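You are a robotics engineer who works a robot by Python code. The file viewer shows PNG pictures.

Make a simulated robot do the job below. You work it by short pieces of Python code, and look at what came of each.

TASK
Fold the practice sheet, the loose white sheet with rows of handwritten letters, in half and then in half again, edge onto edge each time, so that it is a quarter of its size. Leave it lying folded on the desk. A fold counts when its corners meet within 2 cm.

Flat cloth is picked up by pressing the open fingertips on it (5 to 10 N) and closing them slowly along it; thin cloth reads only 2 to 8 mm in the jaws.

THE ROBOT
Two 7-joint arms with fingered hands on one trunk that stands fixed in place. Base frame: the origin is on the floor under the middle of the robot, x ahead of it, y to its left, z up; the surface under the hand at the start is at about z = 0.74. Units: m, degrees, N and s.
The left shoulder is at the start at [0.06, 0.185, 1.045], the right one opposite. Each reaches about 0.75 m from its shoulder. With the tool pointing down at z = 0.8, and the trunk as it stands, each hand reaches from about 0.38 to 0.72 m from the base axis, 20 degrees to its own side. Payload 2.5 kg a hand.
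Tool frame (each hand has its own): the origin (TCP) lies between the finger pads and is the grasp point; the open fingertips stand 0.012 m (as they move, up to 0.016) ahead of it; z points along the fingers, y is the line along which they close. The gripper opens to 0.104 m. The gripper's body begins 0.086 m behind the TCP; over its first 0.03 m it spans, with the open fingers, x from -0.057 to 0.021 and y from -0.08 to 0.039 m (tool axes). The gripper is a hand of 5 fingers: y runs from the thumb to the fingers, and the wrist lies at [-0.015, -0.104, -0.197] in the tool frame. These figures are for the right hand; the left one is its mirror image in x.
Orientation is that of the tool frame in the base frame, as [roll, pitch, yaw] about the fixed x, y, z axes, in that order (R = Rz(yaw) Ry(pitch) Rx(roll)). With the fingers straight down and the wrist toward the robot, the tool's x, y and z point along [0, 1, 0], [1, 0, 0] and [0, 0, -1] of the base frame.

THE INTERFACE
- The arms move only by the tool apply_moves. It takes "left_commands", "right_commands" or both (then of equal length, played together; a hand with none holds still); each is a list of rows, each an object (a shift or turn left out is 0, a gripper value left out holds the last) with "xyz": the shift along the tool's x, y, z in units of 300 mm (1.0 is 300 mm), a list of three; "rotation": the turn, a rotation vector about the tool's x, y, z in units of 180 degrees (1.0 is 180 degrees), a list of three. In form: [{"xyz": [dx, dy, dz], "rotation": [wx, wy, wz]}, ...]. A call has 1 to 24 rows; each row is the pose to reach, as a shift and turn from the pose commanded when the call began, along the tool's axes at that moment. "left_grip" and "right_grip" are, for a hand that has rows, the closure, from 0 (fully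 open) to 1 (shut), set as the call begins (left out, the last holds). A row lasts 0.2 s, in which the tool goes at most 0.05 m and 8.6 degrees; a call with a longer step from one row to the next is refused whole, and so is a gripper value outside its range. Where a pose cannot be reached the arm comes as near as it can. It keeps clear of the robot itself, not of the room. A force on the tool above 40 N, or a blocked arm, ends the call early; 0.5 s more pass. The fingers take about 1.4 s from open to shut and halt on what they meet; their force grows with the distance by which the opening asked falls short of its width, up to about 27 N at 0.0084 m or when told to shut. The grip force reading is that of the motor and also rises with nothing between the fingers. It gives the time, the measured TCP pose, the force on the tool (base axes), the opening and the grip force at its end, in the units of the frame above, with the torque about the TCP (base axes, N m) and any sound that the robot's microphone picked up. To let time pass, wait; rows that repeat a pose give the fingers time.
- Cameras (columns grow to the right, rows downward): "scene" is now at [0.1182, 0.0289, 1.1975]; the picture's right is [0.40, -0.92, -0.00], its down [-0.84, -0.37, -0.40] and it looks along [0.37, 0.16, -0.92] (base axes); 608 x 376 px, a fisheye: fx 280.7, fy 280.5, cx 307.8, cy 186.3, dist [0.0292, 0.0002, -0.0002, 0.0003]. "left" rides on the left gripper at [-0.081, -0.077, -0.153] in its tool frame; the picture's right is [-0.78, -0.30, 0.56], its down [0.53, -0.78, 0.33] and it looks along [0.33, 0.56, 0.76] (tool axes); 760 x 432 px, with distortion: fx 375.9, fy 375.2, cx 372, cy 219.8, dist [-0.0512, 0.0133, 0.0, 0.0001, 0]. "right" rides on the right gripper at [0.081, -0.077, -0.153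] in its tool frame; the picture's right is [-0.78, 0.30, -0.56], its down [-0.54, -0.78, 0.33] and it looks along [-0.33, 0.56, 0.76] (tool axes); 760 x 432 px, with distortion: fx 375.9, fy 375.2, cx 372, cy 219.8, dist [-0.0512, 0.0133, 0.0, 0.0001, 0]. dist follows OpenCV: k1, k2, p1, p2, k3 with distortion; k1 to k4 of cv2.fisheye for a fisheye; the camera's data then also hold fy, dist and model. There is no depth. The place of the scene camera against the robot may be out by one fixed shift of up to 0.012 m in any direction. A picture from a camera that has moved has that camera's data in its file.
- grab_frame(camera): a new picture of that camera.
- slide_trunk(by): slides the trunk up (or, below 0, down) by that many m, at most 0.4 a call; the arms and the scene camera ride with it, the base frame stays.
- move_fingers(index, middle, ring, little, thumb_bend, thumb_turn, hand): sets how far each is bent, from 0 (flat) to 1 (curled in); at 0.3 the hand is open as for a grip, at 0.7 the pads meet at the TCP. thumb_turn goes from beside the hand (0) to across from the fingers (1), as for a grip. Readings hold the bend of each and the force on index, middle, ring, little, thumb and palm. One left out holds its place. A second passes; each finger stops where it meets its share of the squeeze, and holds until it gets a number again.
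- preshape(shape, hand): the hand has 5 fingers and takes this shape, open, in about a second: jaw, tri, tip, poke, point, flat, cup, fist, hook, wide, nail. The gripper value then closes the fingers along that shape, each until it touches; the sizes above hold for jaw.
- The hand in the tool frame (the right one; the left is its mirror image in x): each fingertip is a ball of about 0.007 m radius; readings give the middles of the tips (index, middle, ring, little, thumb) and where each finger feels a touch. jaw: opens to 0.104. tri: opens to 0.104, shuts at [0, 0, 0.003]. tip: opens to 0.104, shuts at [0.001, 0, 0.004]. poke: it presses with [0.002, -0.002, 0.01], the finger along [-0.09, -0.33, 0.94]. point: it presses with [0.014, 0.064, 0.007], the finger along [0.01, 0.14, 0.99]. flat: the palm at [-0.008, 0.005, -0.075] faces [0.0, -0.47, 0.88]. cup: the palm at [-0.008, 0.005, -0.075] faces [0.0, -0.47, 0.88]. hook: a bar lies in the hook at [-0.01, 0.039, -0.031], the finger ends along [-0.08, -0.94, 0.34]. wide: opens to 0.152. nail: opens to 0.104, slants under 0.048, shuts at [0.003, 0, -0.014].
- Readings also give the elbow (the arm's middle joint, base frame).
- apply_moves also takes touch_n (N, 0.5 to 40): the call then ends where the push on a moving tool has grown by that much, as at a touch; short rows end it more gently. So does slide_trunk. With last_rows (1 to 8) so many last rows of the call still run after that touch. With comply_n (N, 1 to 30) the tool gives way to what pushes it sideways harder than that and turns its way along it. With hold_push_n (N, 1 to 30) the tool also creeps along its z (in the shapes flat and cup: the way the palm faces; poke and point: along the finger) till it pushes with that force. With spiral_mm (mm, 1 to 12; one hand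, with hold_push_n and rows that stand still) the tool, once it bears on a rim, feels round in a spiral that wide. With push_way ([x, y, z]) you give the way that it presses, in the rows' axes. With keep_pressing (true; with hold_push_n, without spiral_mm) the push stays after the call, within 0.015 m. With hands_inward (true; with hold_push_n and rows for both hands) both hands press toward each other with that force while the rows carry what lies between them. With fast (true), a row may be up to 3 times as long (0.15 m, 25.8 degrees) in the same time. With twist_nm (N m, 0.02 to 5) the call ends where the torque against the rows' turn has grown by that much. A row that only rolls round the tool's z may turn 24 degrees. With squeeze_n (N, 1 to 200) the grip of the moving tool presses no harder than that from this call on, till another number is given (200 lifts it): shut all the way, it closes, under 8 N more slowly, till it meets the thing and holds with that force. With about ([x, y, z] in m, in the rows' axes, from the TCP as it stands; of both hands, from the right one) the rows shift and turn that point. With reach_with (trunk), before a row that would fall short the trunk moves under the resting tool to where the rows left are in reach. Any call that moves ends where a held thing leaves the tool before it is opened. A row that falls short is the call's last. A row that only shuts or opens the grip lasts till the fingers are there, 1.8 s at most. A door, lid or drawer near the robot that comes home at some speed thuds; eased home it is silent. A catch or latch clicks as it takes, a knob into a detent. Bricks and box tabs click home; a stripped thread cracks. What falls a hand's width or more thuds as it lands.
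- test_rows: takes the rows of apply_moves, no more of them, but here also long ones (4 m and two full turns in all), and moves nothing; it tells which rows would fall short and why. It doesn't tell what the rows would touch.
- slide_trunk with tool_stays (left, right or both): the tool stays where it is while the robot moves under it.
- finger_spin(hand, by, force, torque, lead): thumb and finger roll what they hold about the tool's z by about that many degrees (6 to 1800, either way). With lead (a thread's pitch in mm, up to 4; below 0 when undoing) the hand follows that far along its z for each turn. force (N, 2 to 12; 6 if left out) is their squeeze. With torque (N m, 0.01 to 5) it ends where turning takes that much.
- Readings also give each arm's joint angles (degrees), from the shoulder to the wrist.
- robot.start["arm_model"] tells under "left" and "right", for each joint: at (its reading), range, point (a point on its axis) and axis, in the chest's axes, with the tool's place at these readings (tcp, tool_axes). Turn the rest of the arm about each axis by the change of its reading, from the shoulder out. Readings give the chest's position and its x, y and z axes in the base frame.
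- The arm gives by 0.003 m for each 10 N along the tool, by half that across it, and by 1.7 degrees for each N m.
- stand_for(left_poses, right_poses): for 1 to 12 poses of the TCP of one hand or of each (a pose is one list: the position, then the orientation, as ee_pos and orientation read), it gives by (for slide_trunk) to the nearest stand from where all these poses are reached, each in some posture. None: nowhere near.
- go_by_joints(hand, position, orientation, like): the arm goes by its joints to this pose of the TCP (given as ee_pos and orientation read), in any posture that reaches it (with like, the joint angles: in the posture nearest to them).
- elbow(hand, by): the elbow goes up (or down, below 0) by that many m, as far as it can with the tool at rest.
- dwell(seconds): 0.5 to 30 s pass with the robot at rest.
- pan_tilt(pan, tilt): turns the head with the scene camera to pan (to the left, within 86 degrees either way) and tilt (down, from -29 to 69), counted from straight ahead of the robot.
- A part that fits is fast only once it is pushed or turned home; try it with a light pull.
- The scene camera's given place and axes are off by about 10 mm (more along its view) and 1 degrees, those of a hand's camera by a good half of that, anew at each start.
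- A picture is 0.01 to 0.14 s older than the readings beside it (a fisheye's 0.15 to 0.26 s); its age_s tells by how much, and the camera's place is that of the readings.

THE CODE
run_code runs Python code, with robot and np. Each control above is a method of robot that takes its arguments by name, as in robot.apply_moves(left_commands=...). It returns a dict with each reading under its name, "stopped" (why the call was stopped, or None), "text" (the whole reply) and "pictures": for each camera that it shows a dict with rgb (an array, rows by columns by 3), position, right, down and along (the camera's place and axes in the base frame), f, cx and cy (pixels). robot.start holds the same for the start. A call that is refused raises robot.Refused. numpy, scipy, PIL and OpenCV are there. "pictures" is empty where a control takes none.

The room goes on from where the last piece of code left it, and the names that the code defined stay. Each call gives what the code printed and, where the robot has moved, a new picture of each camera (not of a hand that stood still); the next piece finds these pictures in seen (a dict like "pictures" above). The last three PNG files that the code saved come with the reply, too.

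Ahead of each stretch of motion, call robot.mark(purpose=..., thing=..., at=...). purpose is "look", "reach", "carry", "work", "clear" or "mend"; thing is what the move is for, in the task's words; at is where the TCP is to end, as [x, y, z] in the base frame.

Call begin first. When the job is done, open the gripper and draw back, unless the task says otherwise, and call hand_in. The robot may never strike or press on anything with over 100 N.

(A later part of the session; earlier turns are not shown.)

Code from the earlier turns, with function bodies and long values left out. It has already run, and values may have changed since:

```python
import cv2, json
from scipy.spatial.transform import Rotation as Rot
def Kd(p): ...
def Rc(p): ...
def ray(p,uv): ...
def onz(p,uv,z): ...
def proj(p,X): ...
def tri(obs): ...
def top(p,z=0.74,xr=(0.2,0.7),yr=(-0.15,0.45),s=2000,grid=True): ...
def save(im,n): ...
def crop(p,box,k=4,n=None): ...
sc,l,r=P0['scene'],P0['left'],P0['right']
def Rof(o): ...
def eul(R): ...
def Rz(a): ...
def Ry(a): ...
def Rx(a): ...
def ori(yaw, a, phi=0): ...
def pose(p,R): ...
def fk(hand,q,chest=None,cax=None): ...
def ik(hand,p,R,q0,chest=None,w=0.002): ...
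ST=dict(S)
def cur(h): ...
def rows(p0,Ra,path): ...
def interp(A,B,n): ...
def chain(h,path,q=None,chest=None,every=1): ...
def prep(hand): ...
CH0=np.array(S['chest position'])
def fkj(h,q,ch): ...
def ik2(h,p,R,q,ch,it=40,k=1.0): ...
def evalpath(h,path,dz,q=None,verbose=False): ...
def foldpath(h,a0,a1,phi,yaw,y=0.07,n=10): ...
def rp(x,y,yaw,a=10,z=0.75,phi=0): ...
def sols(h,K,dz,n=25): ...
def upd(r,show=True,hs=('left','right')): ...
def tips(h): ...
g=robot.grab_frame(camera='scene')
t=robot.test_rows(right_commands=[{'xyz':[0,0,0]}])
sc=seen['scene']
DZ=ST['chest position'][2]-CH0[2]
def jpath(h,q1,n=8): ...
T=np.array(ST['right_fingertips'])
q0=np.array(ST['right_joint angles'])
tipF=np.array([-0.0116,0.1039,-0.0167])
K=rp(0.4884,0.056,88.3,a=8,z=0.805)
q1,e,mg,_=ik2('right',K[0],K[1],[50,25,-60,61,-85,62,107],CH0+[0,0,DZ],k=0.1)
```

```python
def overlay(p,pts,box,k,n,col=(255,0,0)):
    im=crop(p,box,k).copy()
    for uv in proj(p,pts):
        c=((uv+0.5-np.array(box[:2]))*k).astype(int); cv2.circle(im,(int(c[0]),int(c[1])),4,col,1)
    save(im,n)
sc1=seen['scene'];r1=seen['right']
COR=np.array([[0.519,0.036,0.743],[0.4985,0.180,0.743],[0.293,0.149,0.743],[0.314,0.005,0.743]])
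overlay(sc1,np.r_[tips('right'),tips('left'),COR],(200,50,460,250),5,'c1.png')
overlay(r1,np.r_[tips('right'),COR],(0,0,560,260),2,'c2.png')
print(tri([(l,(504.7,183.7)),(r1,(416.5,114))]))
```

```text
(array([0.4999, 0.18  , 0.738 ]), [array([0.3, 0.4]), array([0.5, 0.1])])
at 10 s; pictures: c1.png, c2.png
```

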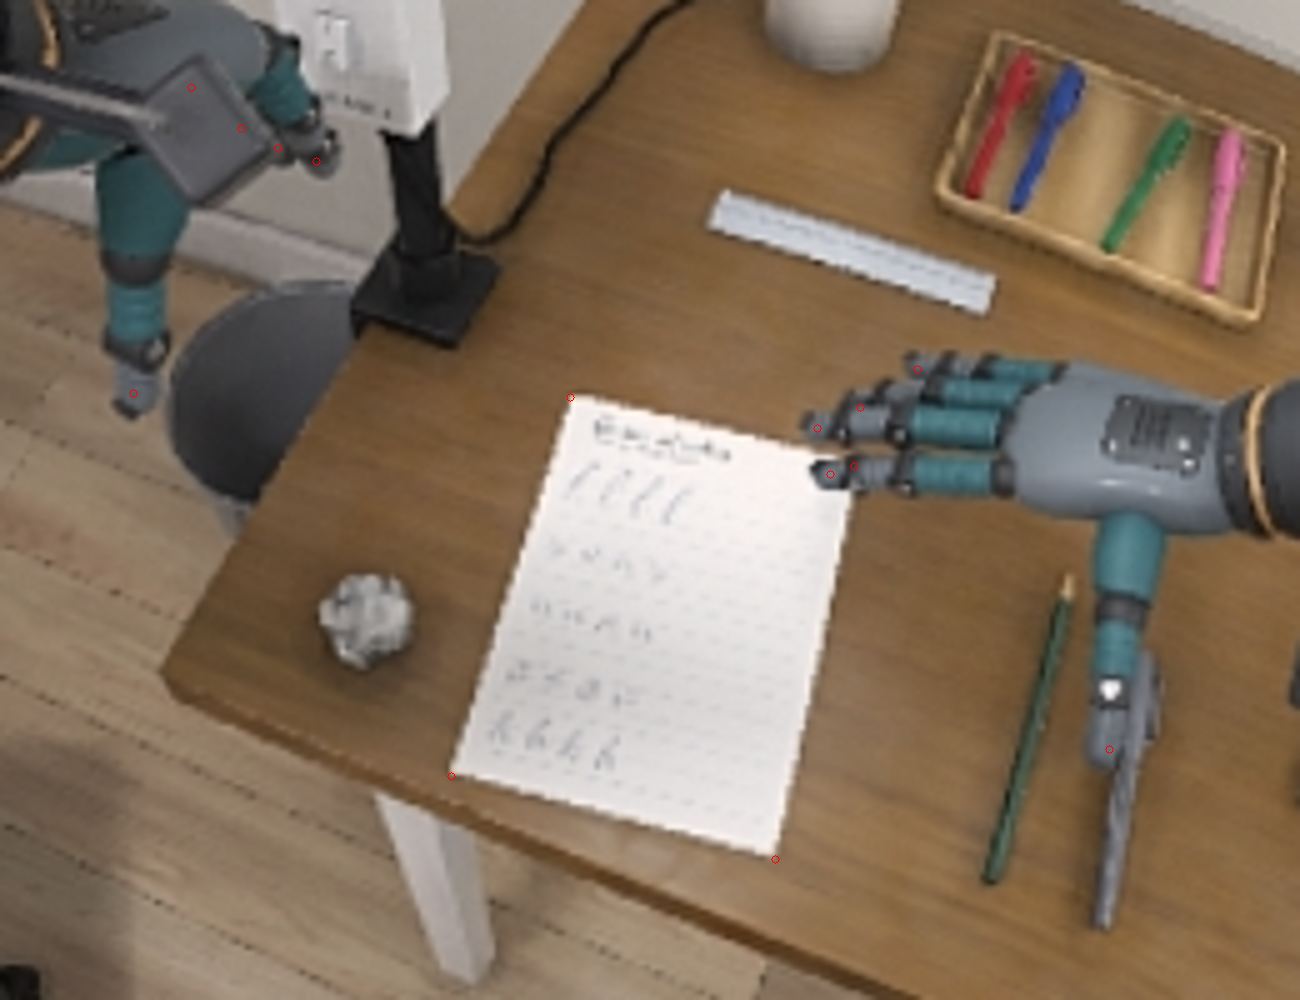

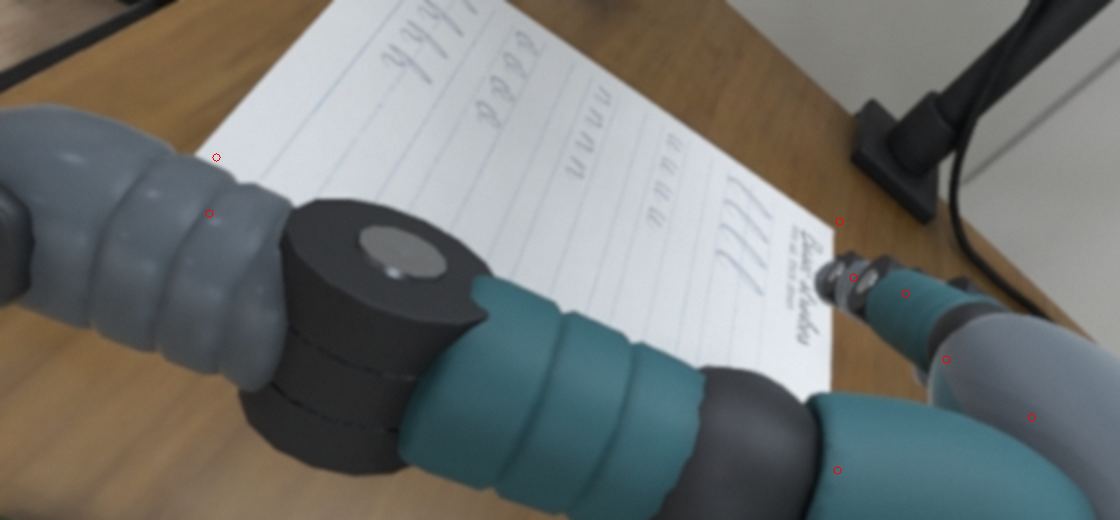

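```python
CMD={}
def dense(A,keys,dp=0.03,da=7.0):
    out=[]
    for K in keys:
        n=int(max(1,np.ceil(np.linalg.norm(np.array(K[0])-A[0])/dp-1e-6),np.ceil(np.degrees(Rot.from_matrix(A[1].T@K[1]).magnitude())/da-1e-6)))
        out+=interp(A,K,n);A=(np.array(K[0]),K[1])
    return out
def base(h): return CMD[h] if CMD.get(h) is not None else cur(h)
def mk(paths):
    n=max(len(p) for p in paths.values())
    return {h+'_commands':rows(*base(h),list(p)+[p[-1]]*(n-len(p))) for h,p in paths.items()}
def test(**paths): print(robot.test_rows(**mk(paths))['text'])
def go(left=None,right=None,show=True,**kw):
    paths={h:p for h,p in(('left',left),('right',right)) if p is not None}
    r=upd(robot.apply_moves(**mk(paths),**kw),show,hs=list(paths))
    for h,p in paths.items():
        CMD[h]=None if (r['stopped'] or 'hold_push_n' in kw or np.linalg.norm(cur(h)[0]-p[-1][0])>0.008) else (np.array(p[-1][0]),p[-1][1])
    return r
K1=rp(0.4884,0.0595,88.3,a=8,z=0.764); K2=rp(0.4884,0.0595,88.3,a=8,z=0.738)
robot.mark(purpose='reach',thing='practice sheet',at=[float(v) for v in rp(0.4884,0.0595,88.3,a=8,z=0.748)[0]])
r=go(right=dense(base('right'),[K1],dp=0.015))
r=go(right=dense(base('right'),[K2],dp=0.003),touch_n=3)
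print(r['text']);print(tips('right'))
```

```text
stopped: None t 11.1 chest [0.0036, 0.0011, 1.1698]
right [0.4728, -0.0402, 0.7323] [171.9, -0.1, 178.3] F [0.7, -0.2, 0.2] w 0.1645 g 0.0 ff [0.0, 0.0, 0.0, 0.0, 0.0, 0.1] q [47.3, 20.0, -60.9, 49.6, -80.1, 59.1, 96.2]
stopped: stopped in row 9 (right hand): the force on the tool changed by as much as was asked; the commanded pose now lies on the row's line, as far along as the tool got t 13.4 chest [0.0034, 0.001, 1.1698]
right [0.4727, -0.04, 0.7153] [171.3, -0.1, 178.3] F [0.0, -0.4, 1.1] w 0.1645 g 0.0 ff [0.0, 0.0, 0.0, 0.0, 0.0, 0.1] q [46.7, 17.1, -60.1, 43.1, -78.8, 58.9, 90.7]
clock: 13.4
left_ee_pos: [0.3648, 0.2577, 0.9576]
left_orientation: [-179.9, 0.2, 90.1]
left_wrist_force: [-0.1, -0.8, 0.2]
left_wrist_torque: [0.01, 0.02, -0.03]
left_width: 0.1038
left_grip_force: 0.0
left_shape: jaw
left_bend: [0.3, 0.3, 0.3, 0.3, 0.3, 0.97]
left_finger forces: [0.0, 0.1, 0.0, 0.0, 0.0, 0.0]
left_fingertips: [[-0.0059, 0.0571, 0.003], [0.0111, 0.0586, 0.0039], [0.0277, 0.0604, 0.0001], [0.043, 0.0566, -0.0194], [-0.0002, -0.059, 0.002]]
left_joint angles: [-1.6, 80.2, 2.1, 140.1, 55.6, -73.7, 51.6]
left_elbow: [0.0777, 0.4504, 1.1269]
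right_ee_pos: [0.4727, -0.04, 0.7153]
right_orientation: [171.3, -0.1, 178.3]
right_wrist_force: [0.0, -0.4, 1.1]
right_wrist_torque: [0.07, -0.03, 0.03]
right_width: 0.1645
right_grip_force: 0.0
right_shape: fingers
right_bend: [0.04, 0.02, 0.05, 0.0, 0.1, 0.0]
right_finger forces: [0.0, 0.0, 0.0, 0.0, 0.0, 0.1]
right_fingertips: [[0.0102, 0.091, -0.0194], [-0.0104, 0.1041, -0.0171], [-0.0307, 0.0909, -0.0177], [-0.0531, 0.0749, -0.0347], [0.1074, -0.0434, -0.0881]]
right_joint angles: [46.7, 17.1, -60.1, 43.1, -78.8, 58.9, 90.7]
right_elbow: [0.259, -0.2494, 0.997]
right joints allow a turn about the tool's z of: [30.0, -10.0]
trunk travel left (down, up): [-0.725, 0.125]
chest position: [0.0034, 0.001, 1.1698]
chest axes: [[1.0, 0.0, -0.0031], [0.0, 1.0, -0.0011], [0.0031, 0.0011, 1.0]]
head pan, tilt: [23.6, 66.3]
stopped in row 9 (right hand): the force on the tool changed by as much as was asked; the commanded pose now lies on the row's line, as far along as the tool got
[[ 0.4651  0.0473  0.7483]
 [ 0.4861  0.06    0.7479]
 [ 0.506   0.0462  0.7465]
 [ 0.5279  0.0272  0.7608]
 [ 0.3638 -0.093   0.796 ]]
at 13 s; pictures: scene, right
```

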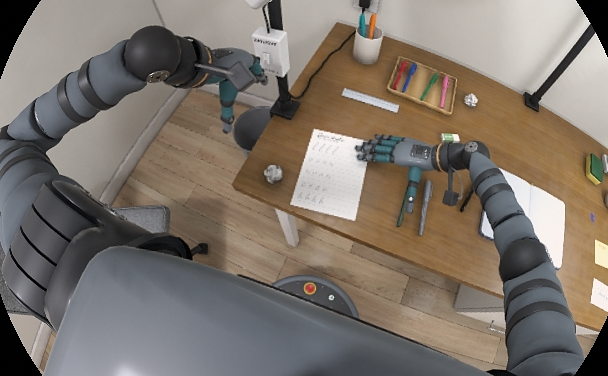

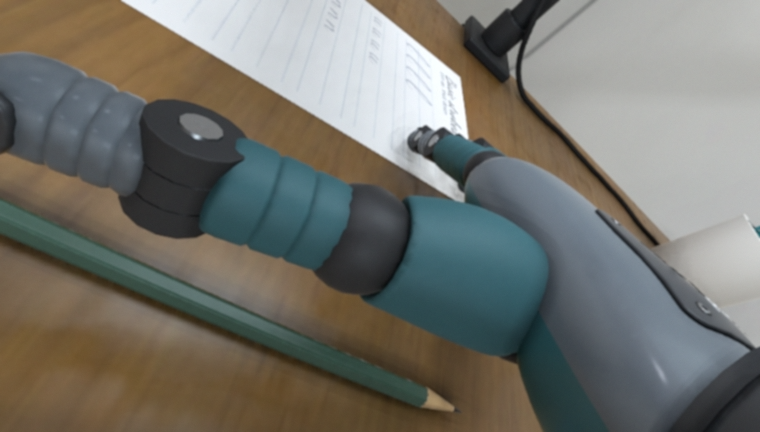

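```python
def xform(P,c0,c1,dyaw):
    c0=np.r_[c0,0.];c1=np.r_[c1,0.]
    return (c1+Rz(dyaw)@(P[0]-c0),Rz(dyaw)@P[1])
def down(h): return [float(v) for v in base(h)[1].T@np.array([0,0,-1.])]
A=base('right');B=xform(A,(0.520,0.036),(0.453,-0.009),-8.3)
path=[A]*4+interp(A,B,12)+[B]
test(right=path)
robot.mark(purpose='work',thing='practice sheet',at=[float(v) for v in B[0]])
r=go(right=path,hold_push_n=5,push_way=down('right'),keep_pressing=True)
print(r['text'][-700:]);print(tips('right'))
```

```text
every row is in reach
right fingertips at the last pose, as now bent (base frame): [[0.4, 0.009, 0.748], [0.422, 0.019, 0.747], [0.441, 0.004, 0.747], [0.46, -0.019, 0.761], [0.279, -0.114, 0.797]]
stopped: None t 17.1 chest [0.0029, 0.0017, 1.17]
right [0.3954, -0.0775, 0.7123] [170.9, 0.2, 170.1] F [1.6, -0.2, 4.9] w 0.1657 g 0.7 ff [0.1, 0.0, 0.1, 0.0, 0.1, 0.0] q [32.1, 38.9, -61.7, 79.6, -84.4, 43.5, 109.7]
 [0.46, -0.11, -0.1]
right_width: 0.1657
right_grip_force: 0.7
right_shape: fingers
right_bend: [0.03, 0.01, 0.04, 0.0, 0.1, 0.0]
right_finger forces: [0.1, 0.0, 0.1, 0.0, 0.1, 0.0]
right_fingertips: [[0.0103, 0.0925, -0.0199], [-0.0113, 0.1046, -0.0188], [-0.0319, 0.0942, -0.0201], [-0.0531, 0.0749, -0.0347], [0.1074, -0.0434, -0.0881]]
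right_joint angles: [32.1, 38.9, -61.7, 79.6, -84.4, 43.5, 109.7]
right_elbow: [0.1857, -0.3403, 0.9863]
right joints allow a turn about the tool's z of: [20.0, -260.0]
trunk travel left (down, up): [-0.725, 0.125]
chest position: [0.0029, 0.0017, 1.17]
chest axes: [[1.0, 0.0, -0.0024], [0.0, 1.0, -0.0007], [0.0024, 0.0007, 1.0]]
head pan, tilt: [23.6, 66.3]
[[ 0.4003  0.0112  0.7465]
 [ 0.4237  0.0194  0.7474]
 [ 0.4422  0.0055  0.7472]
 [ 0.4593 -0.0192  0.7586]
 [ 0.2796 -0.1149  0.7921]]
at 17 s; pictures: scene, right
```

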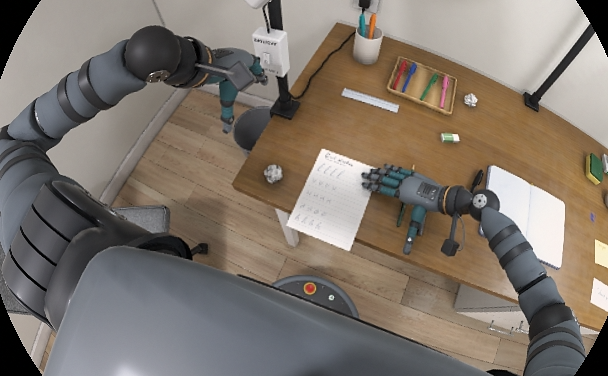

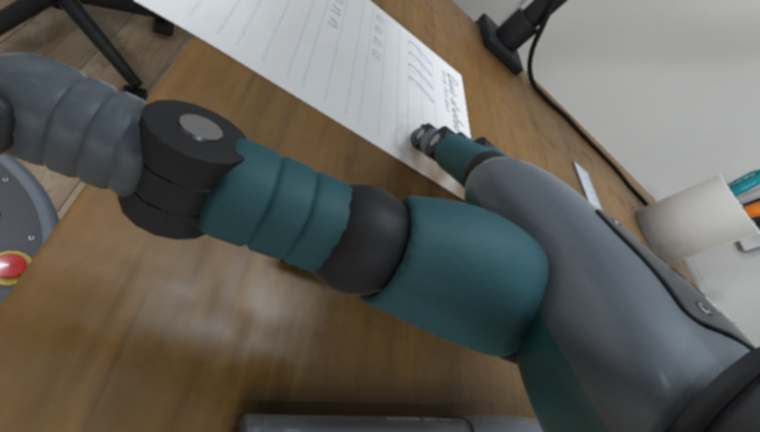

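```python
sc2=seen['scene'];r2=seen['right']
save(top(sc2,0.74,(0.2,0.55),(-0.15,0.3),2600),'t1.png')
save(top(r2,0.74,(0.2,0.55),(-0.15,0.3),2600),'t2.png')
crop(sc2,(260,130,440,270),7,'c1.png')
```

```text
at 17 s; pictures: t1.png, t2.png, c1.png
```

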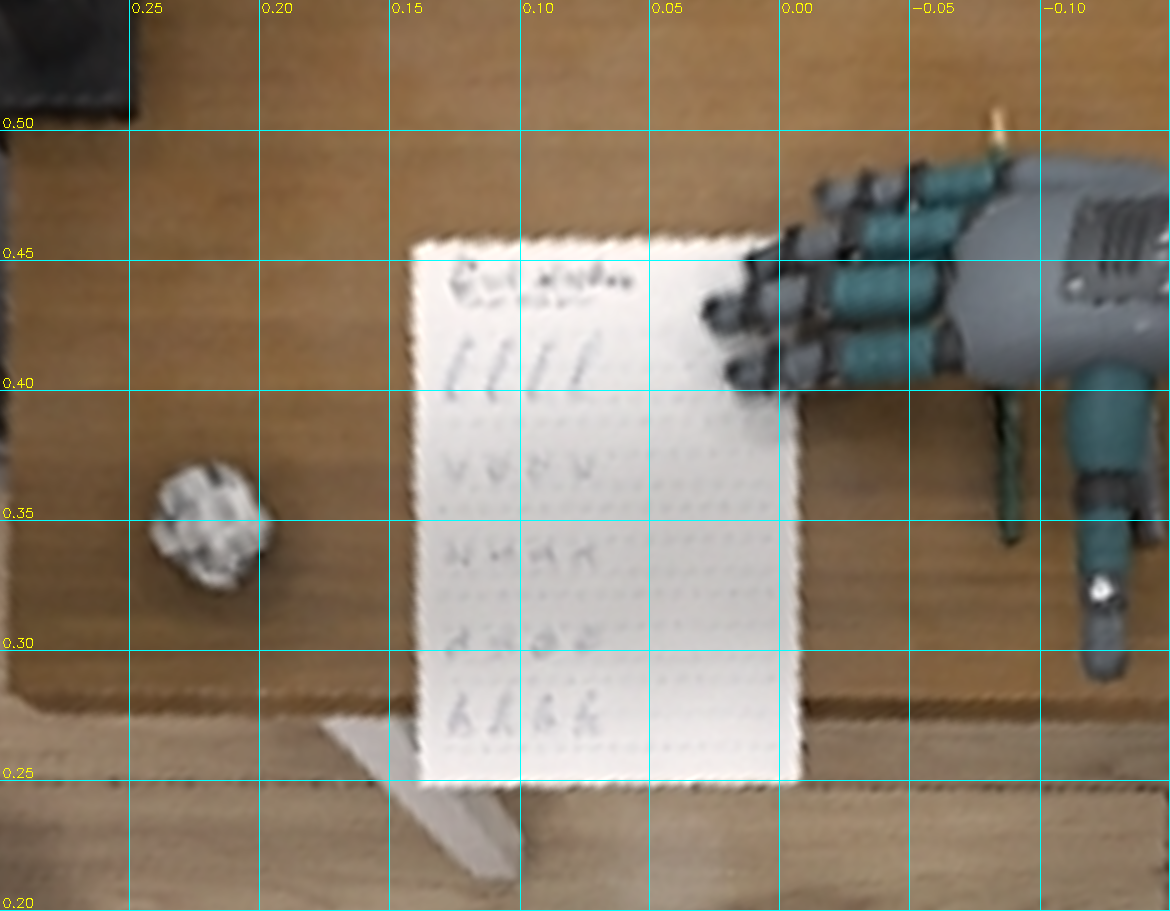

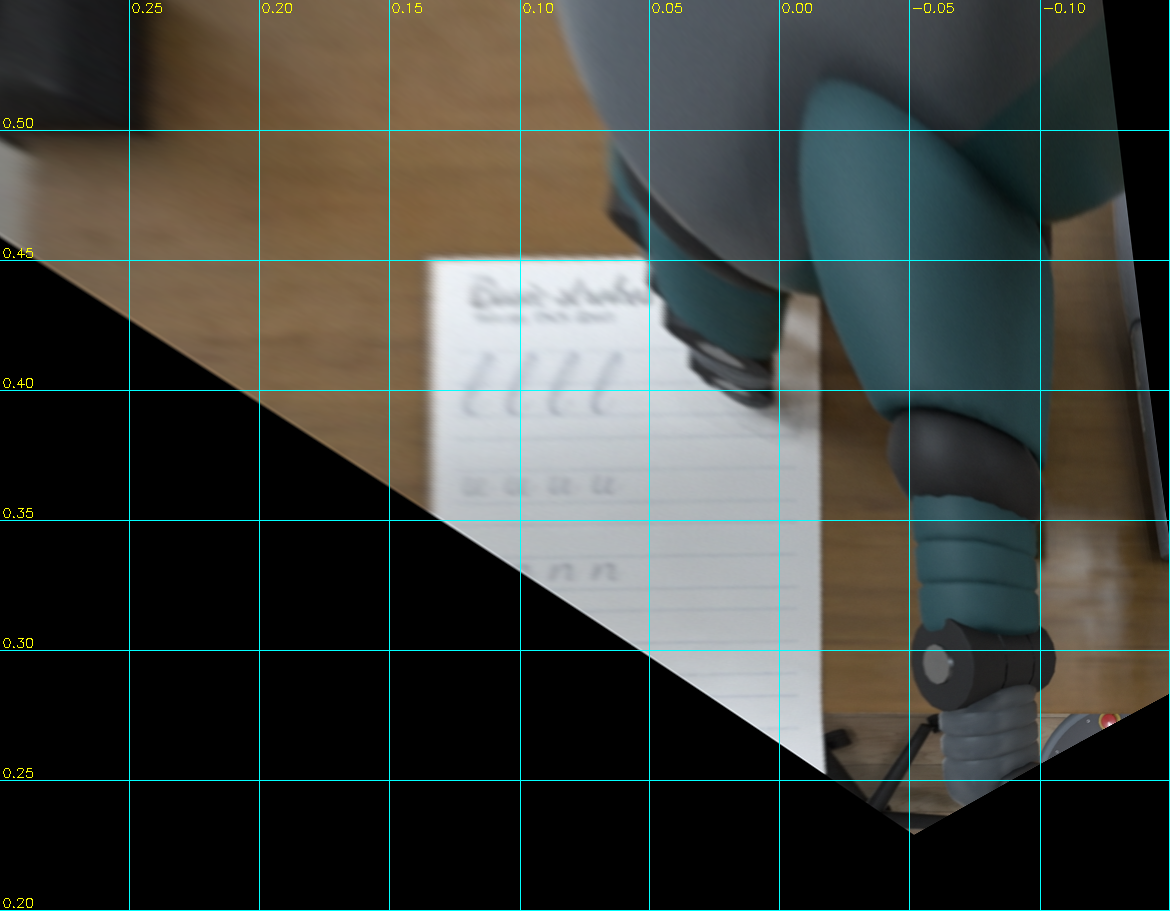

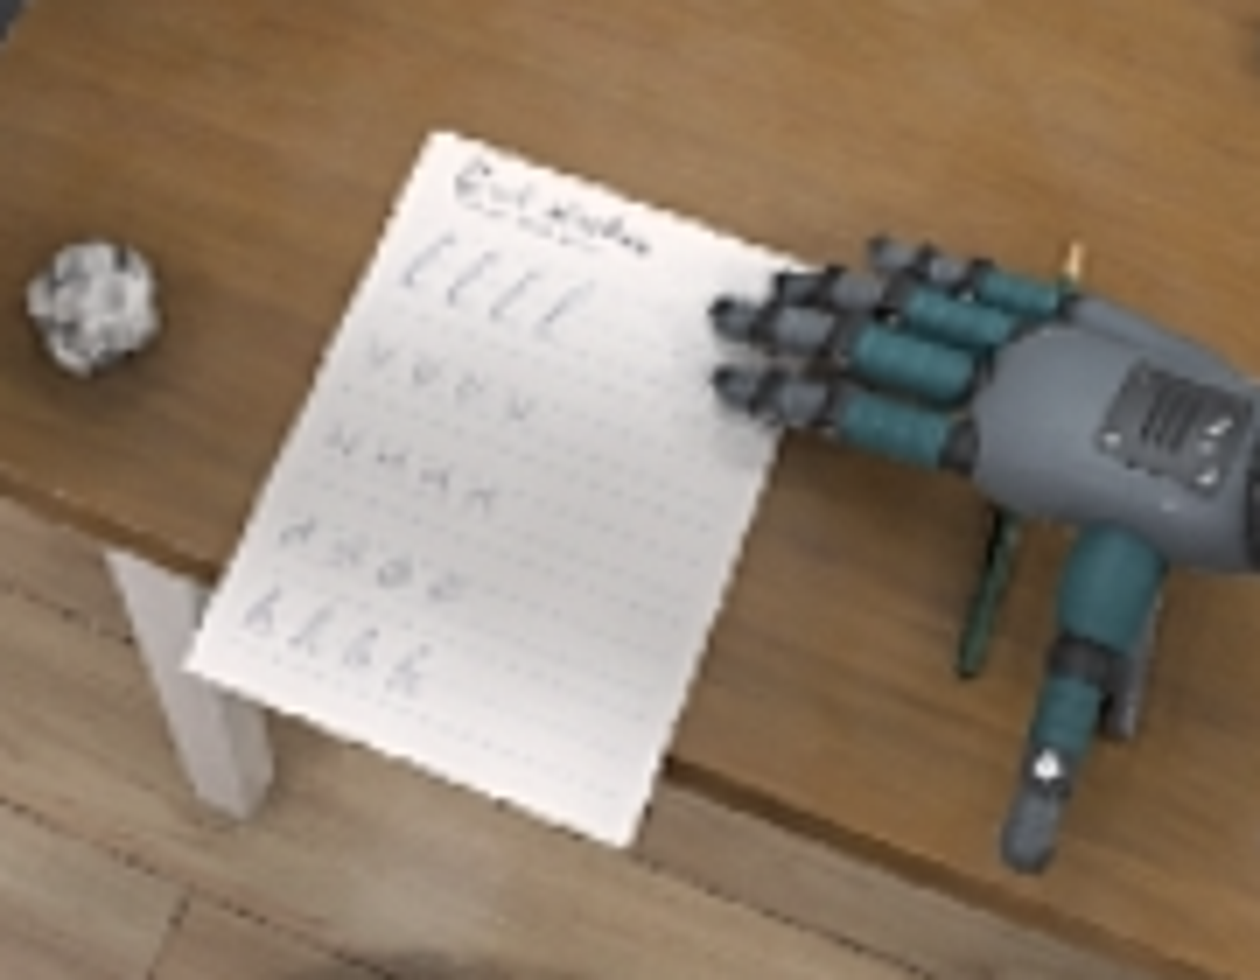

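```python
save(np.hstack([top(sc,0.47,(-0.5,0.4),(-0.1,0.9),600,False),top(sc2,0.47,(-0.5,0.4),(-0.1,0.9),600,False)]),'t1.png')
print(tri([(sc,(151,195)),(sc2,(168,208))]))
print(onz(r2,[(163,27),(137,95)],0.03), onz(sc2,[(203,249)],0.03))
crop(sc2,(0,120,240,376),4,'c1.png')
def smooth(A,keys,n):
    from scipy.interpolate import CubicSpline
    from scipy.spatial.transform import RotationSpline
    Ks=[A]+list(keys);d=[0]
    for a,b in zip(Ks[:-1],Ks[1:]): d.append(d[-1]+max(np.linalg.norm(np.array(b[0])-a[0])/0.04,np.degrees(Rot.from_matrix(a[1].T@b[1]).magnitude())/7))
    cs=CubicSpline(d,np.array([k[0] for k in Ks]),bc_type='natural');rs=RotationSpline(d,Rot.from_matrix([k[1] for k in Ks]))
    s=np.arange(1,n+1)/n; s=0.6*s+0.4*(0.5-0.5*np.cos(np.pi*s))
    return [(cs(t),rs(t).as_matrix()) for t in s*d[-1]]
PH=-12
pathL=smooth(base('left'),[((0.335,0.17,0.86),ori(0,18,-4)),((0.25,0.09,0.79),ori(0,45,-10)),((0.226,0.068,0.748),ori(0,60,PH))],15)
for p,R in pathL[6:]: print(p,p+R@np.array([0,-0.034,0.003]))
test(left=pathL)
evalpath('left',pathL,DZ,verbose=True);
```

```text
(array([0.1175, 0.0263, 1.3268]), [array([1542.9,  168. ]), array([1320.8, -369.2])])
[[0.0586 0.889  0.03  ]
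 [0.1115 0.5999 0.03  ]] [[0.1274 0.5869 0.03  ]]
[0.3154 0.1463 0.8395] [0.2856 0.146  0.8228]
[0.2974 0.1289 0.8258] [0.2693 0.1286 0.8065]
[0.2792 0.1134 0.8134] [0.253  0.113  0.7915]
[0.2627 0.1002 0.8015] [0.2387 0.0997 0.7773]
[0.2497 0.0897 0.7897] [0.2278 0.0892 0.7635]
[0.2406 0.082  0.7778] [0.2208 0.0814 0.75  ]
[0.2342 0.0761 0.7666] [0.2164 0.0756 0.7375]
[0.2296 0.0716 0.7565] [0.2136 0.071  0.7264]
[0.226 0.068 0.748] [0.2115 0.0674 0.7171]
left hand would fall short: row 2, 3, 4, 5, 6, 7, 8, 9, 10, 11, 12, 13, 14, 15 (row 2: joint 4 at its end (1 is at the shoulder); short by 0.004 m and 1.0 degrees; another posture of the arm reaches the last pose; with reach_with the robot looks for a place from which the rows are in reach)
left fingertips at the last pose, as now bent (base frame): [[0.256, 0.063, 0.798], [0.26, 0.079, 0.797], [0.26, 0.097, 0.798], [0.246, 0.115, 0.803], [0.198, 0.069, 0.696]]
0 [ -3.  81.  -4. 142.  48. -69.  57.] 0.0 2 elb [0.08 0.45 1.13] wr [0.25 0.26 1.14]
1 [ -3.  79. -11. 144.  38. -67.  62.] 0.0 0 elb [0.08 0.45 1.12] wr [0.24 0.25 1.12]
2 [ -4.  75. -17. 144.  26. -67.  66.] 0.013 0 elb [0.07 0.44 1.1 ] wr [0.23 0.24 1.09]
3 [ -7.  70. -23. 144.  12. -67.  69.] 0.02 0 elb [0.07 0.44 1.07] wr [0.22 0.23 1.06]
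4 [-11.  65. -30. 144.  -4. -65.  72.] 0.018 0 elb [0.05 0.42 1.05] wr [0.2  0.21 1.03]
5 [-16.  60. -36. 144. -21. -62.  76.] 0.003 0 elb [0.03 0.41 1.03] wr [0.17 0.19 1.  ]
6 [-21.  56. -42. 141. -39. -59.  83.] 0.0 3 elb [0.01 0.4  1.01] wr [0.14 0.18 0.97]
7 [-24.  52. -48. 136. -58. -57.  93.] 0.0 8 elb [-0.    0.39  1.  ] wr [0.11 0.17 0.94]
8 [-24.  50. -56. 129. -75. -59. 104.] 0.0 15 elb [-0.01  0.38  1.  ] wr [0.08 0.16 0.91]
9 [-23.  47. -63. 121. -88. -63. 113.] 0.0 23 elb [-0.01  0.37  0.99] wr [0.06 0.15 0.88]
10 [-20.  44. -70. 113. -97. -69. 120.] 0.0 31 elb [-0.    0.36  0.97] wr [0.04 0.14 0.85]
11 [ -17.   41.  -75.  104. -103.  -74.  126.] 0.0 40 elb [0.   0.35 0.96] wr [0.03 0.13 0.82]
12 [ -14.   37.  -78.   96. -107.  -79.  130.] 0.0 36 elb [0.01 0.33 0.95] wr [0.02 0.13 0.8 ]
13 [ -13.   34.  -81.   88. -110.  -84.  134.] 0.0 31 elb [0.01 0.32 0.94] wr [0.01 0.13 0.77]
14 [ -12.   31.  -82.   81. -112.  -88.  138.] 0.0 27 elb [0.01 0.3  0.93] wr [0.01 0.12 0.75]
at 17 s; pictures: scene, t1.png, c1.png
```

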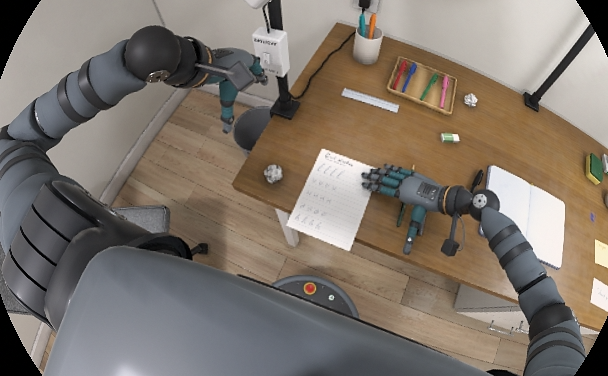

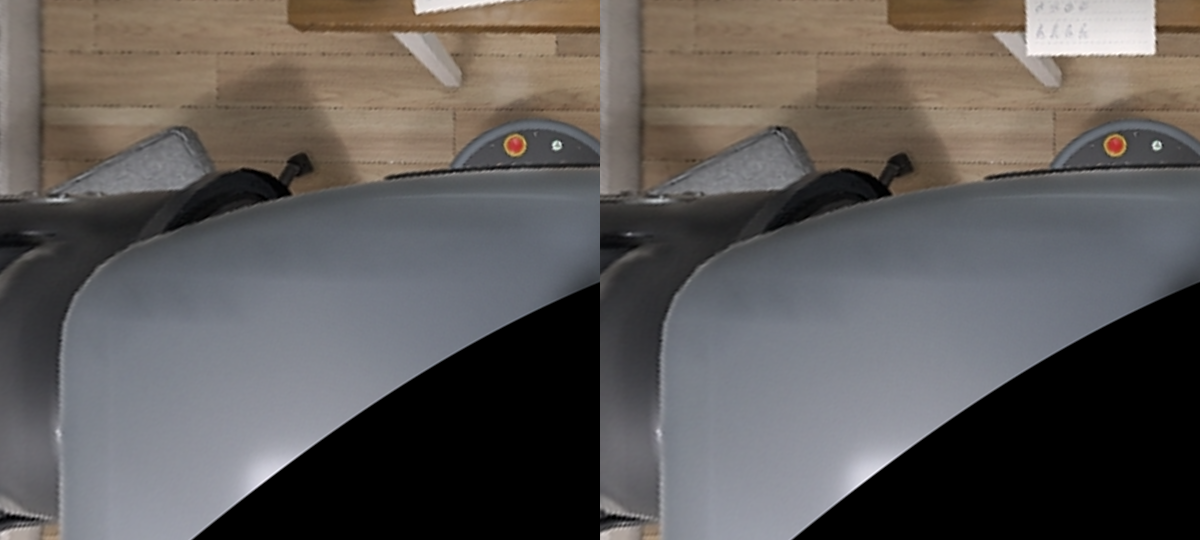

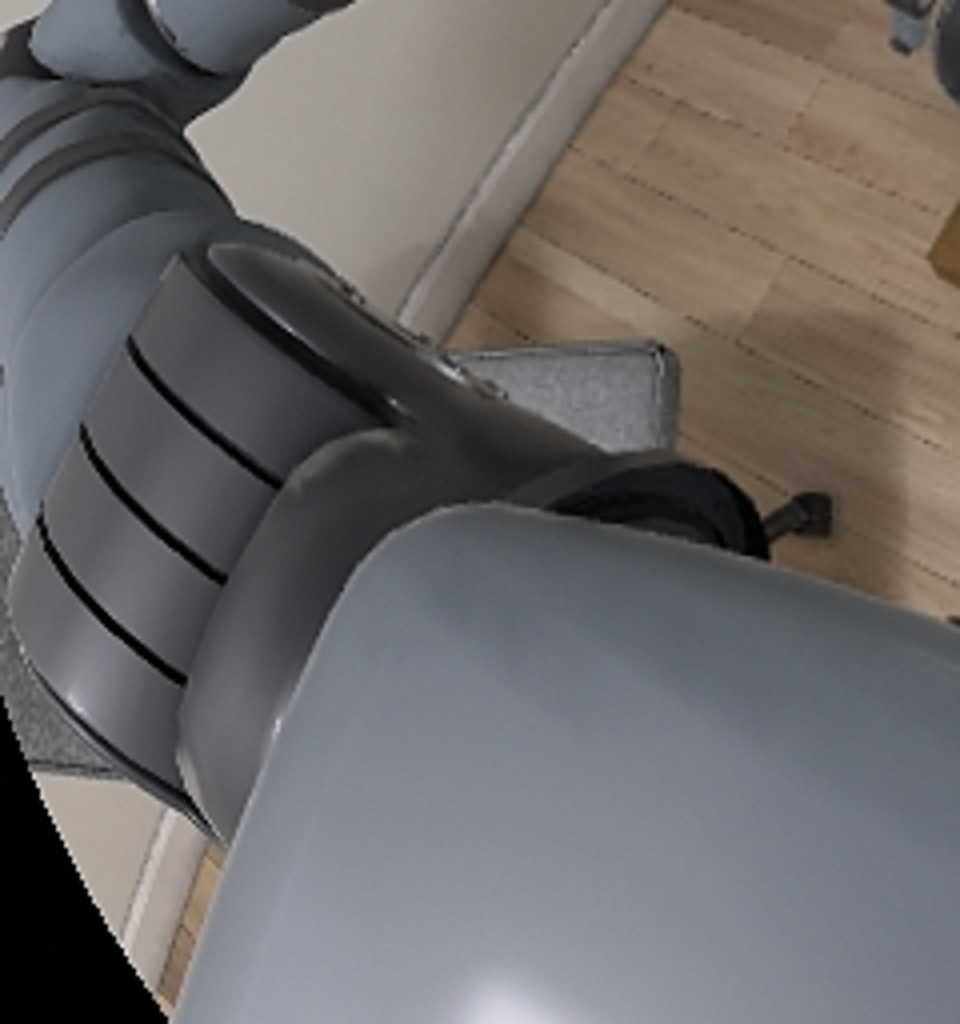

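```python
pathL=smooth(base('left'),[((0.365,0.19,0.875),ori(0,3,-2)),((0.305,0.115,0.81),ori(0,20,-7)),((0.245,0.078,0.783),ori(0,45,-10)),((0.226,0.068,0.748),ori(0,60,PH))],16)
for p,R in pathL[4:]: print(p,p+R@np.array([0,-0.034,0.003]))
test(left=pathL)
q,E,M,J=evalpath('left',pathL,DZ);print(E.round(3),M.round())
def carry(P0,P1,n,a0=60,a1=-52,H=0.075,phi=PH):
    out=[]
    for s in np.arange(1,n+1)/n:
        c=0.5-0.5*np.cos(np.pi*s);p=np.array(P0)*(1-c)+np.array(P1)*c;p[2]+=H*np.sin(np.pi*s)
        out.append((p,ori(0,a0+(a1-a0)*s,phi)))
    return out
full=pathL[1::2]+[((0.258,0.066,0.745),ori(0,60,PH))]+carry((0.258,0.066,0.745),(0.437,0.066,0.756),14)
test(left=full)
```

```text
[0.3589 0.1772 0.862 ] [0.3252 0.1771 0.8562]
[0.3433 0.1544 0.8409] [0.3102 0.1543 0.8326]
[0.3234 0.1322 0.8225] [0.2913 0.1319 0.8111]
[0.3029 0.1132 0.8088] [0.2721 0.1128 0.794 ]
[0.2846 0.0993 0.8005] [0.2556 0.0988 0.7825]
[0.2694 0.0898 0.7955] [0.2424 0.0893 0.7746]
[0.257  0.0835 0.791 ] [0.2321 0.0829 0.7676]
[0.2473 0.079  0.7851] [0.2247 0.0785 0.7595]
[0.2398 0.0755 0.7766] [0.2195 0.075  0.7492]
[0.2341 0.0726 0.7666] [0.216  0.072  0.7377]
[0.2296 0.0701 0.7567] [0.2135 0.0695 0.7267]
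[0.226 0.068 0.748] [0.2115 0.0674 0.7171]
every row is in reach
left fingertips at the last pose, as now bent (base frame): [[0.256, 0.063, 0.798], [0.26, 0.079, 0.797], [0.26, 0.097, 0.798], [0.246, 0.115, 0.803], [0.198, 0.069, 0.696]]
[0. 0. 0. 0. 0. 0. 0. 0. 0. 0. 0. 0. 0. 0. 0. 0.] [ 4.  5.  5.  5.  4.  3.  5.  8. 13. 18. 25. 32. 39. 36. 32. 27.]
every row is in reach
left fingertips at the last pose, as now bent (base frame): [[0.471, 0.061, 0.71], [0.468, 0.077, 0.706], [0.469, 0.095, 0.706], [0.479, 0.113, 0.718], [0.399, 0.067, 0.802]]
at 17 s; pictures: scene
```

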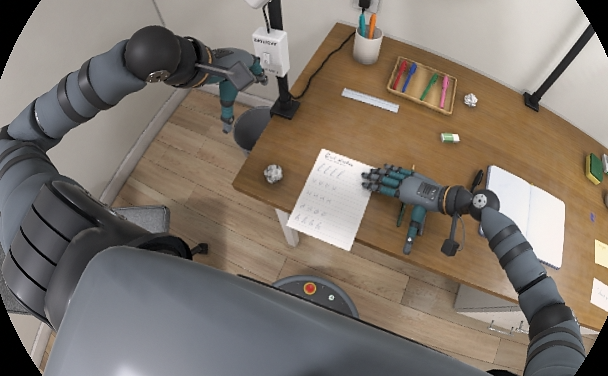

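```python
robot.mark(purpose='reach',thing='near edge of the practice sheet',at=[0.258,0.066,0.745])
r=go(left=pathL,left_grip=0.55)
print(tips('left'));print(ST['left_fingertips'],ST['right_wrist_force'],ST['right_ee_pos'])
```

```text
stopped: None t 21.2 chest [0.0021, 0.0005, 1.1706]
left [0.2248, 0.0695, 0.7475] [119.5, 5.9, 79.5] F [-0.5, -0.9, 0.8] w 0.0476 g 0.0 ff [0.0, 0.1, 0.1, 0.0, 0.1, 0.0] q [-26.2, 26.6, -59.2, 81.0, -129.1, -75.8, 144.5]
[[0.2425 0.0634 0.7712]
 [0.2444 0.0799 0.7707]
 [0.2446 0.096  0.7719]
 [0.2394 0.1145 0.7784]
 [0.2114 0.0687 0.7192]]
[[-0.0052, 0.0294, 0.0046], [0.0113, 0.0299, 0.0031], [0.027, 0.031, -0.0007], [0.0435, 0.034, -0.0122], [-0.0003, -0.0312, 0.0027]] [1.2, -0.2, 4.5] [0.3946, -0.0769, 0.7113]
at 21 s; pictures: scene, left
```

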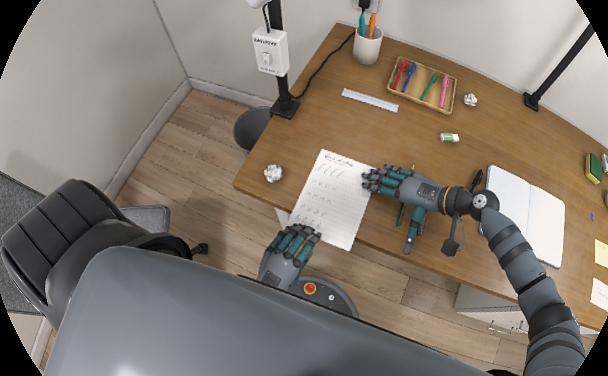

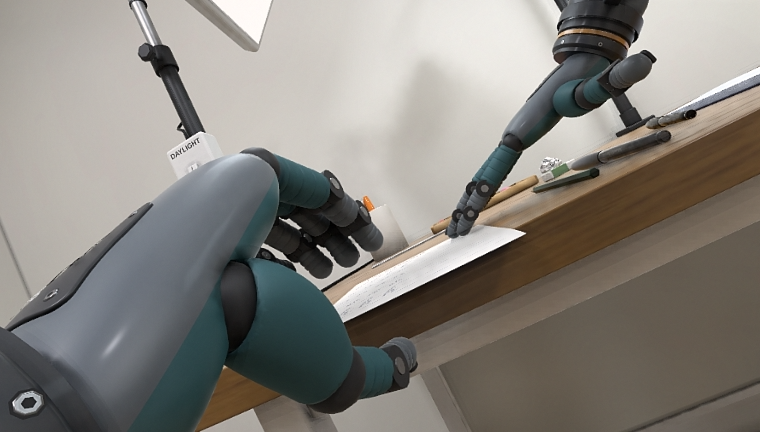

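```python
l3=seen['left'];sc3=seen['scene']
overlay(l3,np.r_[tips('left'),tips('right'),[[0.246,-0.009,0.74],[0.246,0.066,0.74],[0.28,-0.009,0.74],[0.28,-0.05,0.74]]],(280,150,600,400),4,'c1.png')
print(tri([(l3,(525.5,233.5)),(sc3,(349.3,250.3))]))
print(onz(l3,[(525.5,233.5)],0.74),onz(sc3,[(349.3,250.3)],0.74))
print('lamp head corner',tri([(l3,(252,50)),(sc3,(254,8))]))
```

```text
(array([ 0.25  , -0.0111,  0.7365]), [array([-4.5,  2.2]), array([1. , 0.6])])
[[ 0.2245 -0.0094  0.74  ]] [[ 0.2496 -0.0084  0.74  ]]
lamp head corner (array([0.4596, 0.1941, 1.085 ]), [array([-54.7,   2.6]), array([44.3,  8. ])])
at 21 s; pictures: c1.png
```

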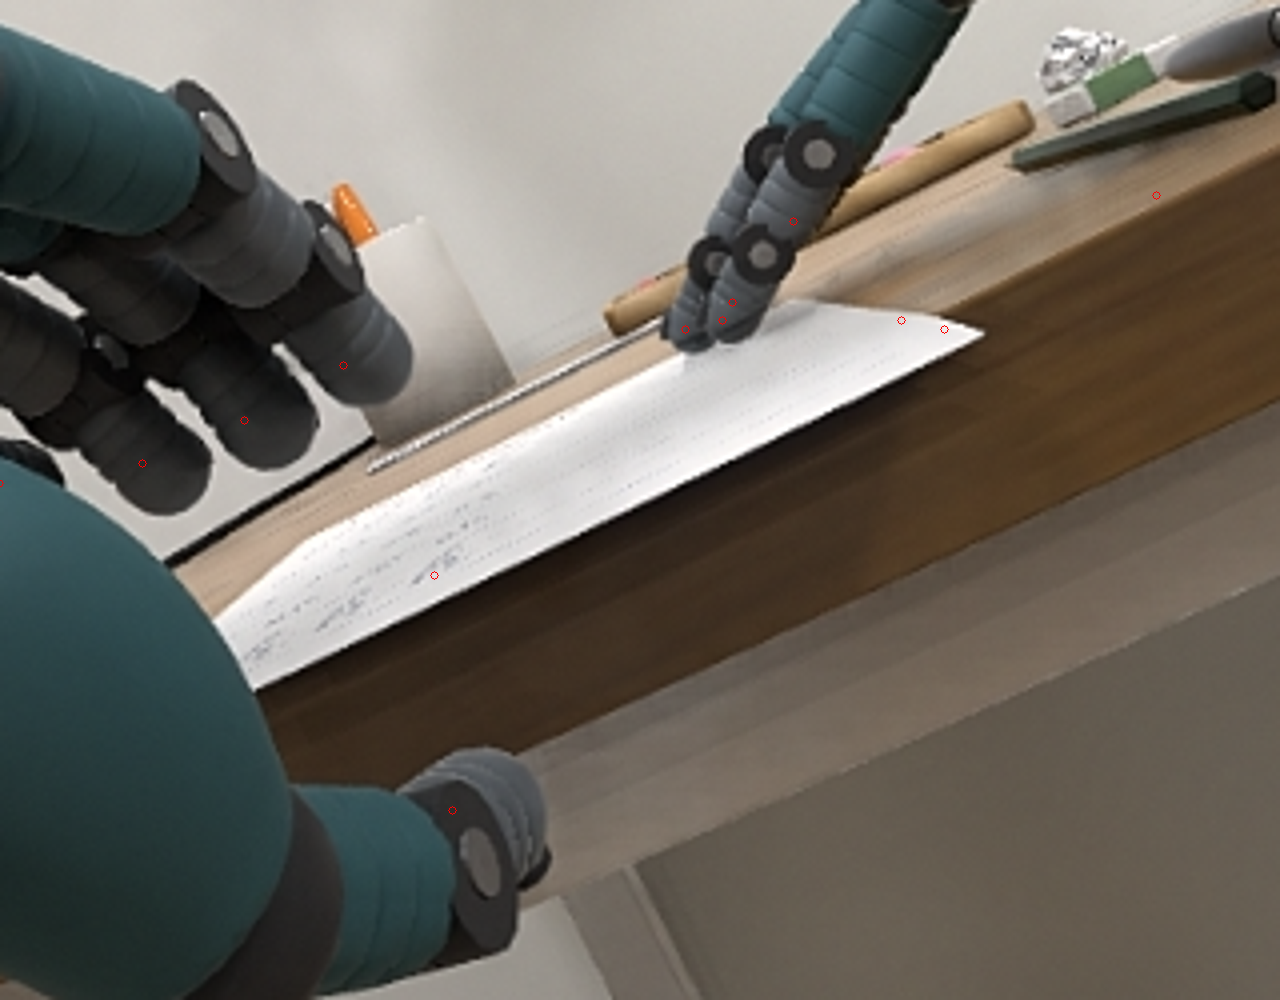

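```python
v=ray(l3,[(252,50)])[0];print('lamp ray',[np.round(l3['position']+v*(x-l3['position'][0])/v[0],2) for x in(0.45,0.55,0.65)])
G=(np.array([0.2605,0.065,0.7465]),ori(0,60,PH))
r=go(left=interp(base('left'),G,3),show=False)
r=go(left=[G],left_grip=1.0,squeeze_n=10)
print(tips('left'));print(ST['left_fingertips'],ST['left_bend'],ST['right_wrist_force'])
crop(r['pictures']['left'],(280,150,600,400),4,'c1.png');
```

```text
lamp ray [array([0.45, 0.13, 1.04]), array([0.55, 0.15, 1.11]), array([0.65, 0.18, 1.18])]
stopped: None t 24.7 chest [0.0023, 0.0005, 1.1706]
left [0.2601, 0.0652, 0.747] [119.5, 6.0, 79.5] F [1.1, 0.0, 0.5] w 0.0003 g 7.1 ff [0.0, 0.0, 0.0, 0.1, 0.0, 0.1] q [-22.3, 25.9, -58.1, 81.6, -126.8, -71.5, 144.2]
[[0.2642 0.0586 0.7479]
 [0.2665 0.075  0.7455]
 [0.2658 0.0923 0.7427]
 [0.2587 0.11   0.7494]
 [0.2589 0.0642 0.7365]]
[[-0.0058, 0.0028, 0.0044], [0.0109, 0.0019, 0.0041], [0.028, -0.0009, 0.0013], [0.0433, 0.0014, -0.0117], [-0.0001, -0.0097, 0.0044]] [0.69, 0.71, 0.72, 0.72, 0.7, 1.0] [1.0, 0.5, 5.0]
Traceback (most recent call last):
  File "code21", line 7, in <module>
    crop(r['pictures']['left'],(280,150,600,400),4,'c1.png');
         ~~~~~~~~~~~~~^^^^^^^^
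KeyError: 'left'
at 25 s; pictures: scene, left
```

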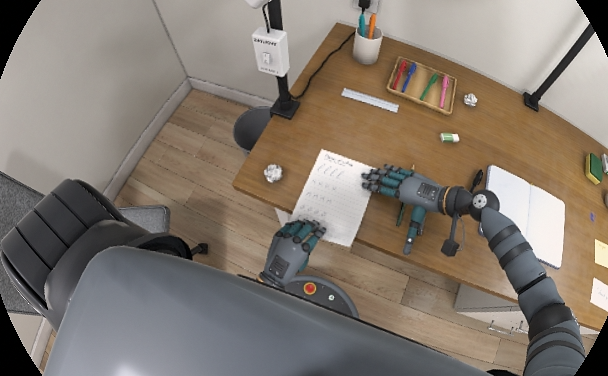

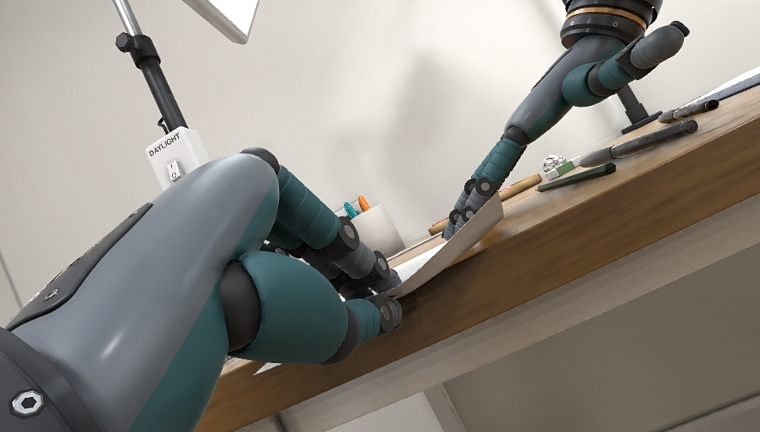

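```python
crop(seen['left'],(230,160,560,400),4,'c1.png');crop(seen['scene'],(260,130,440,280),7,'c2.png');
def pic(c): return robot.grab_frame(camera=c)['pictures'][c]
save(pic('right')['rgb'],'c3.png')
```

```text
at 26 s; pictures: c1.png, c2.png, c3.png
```

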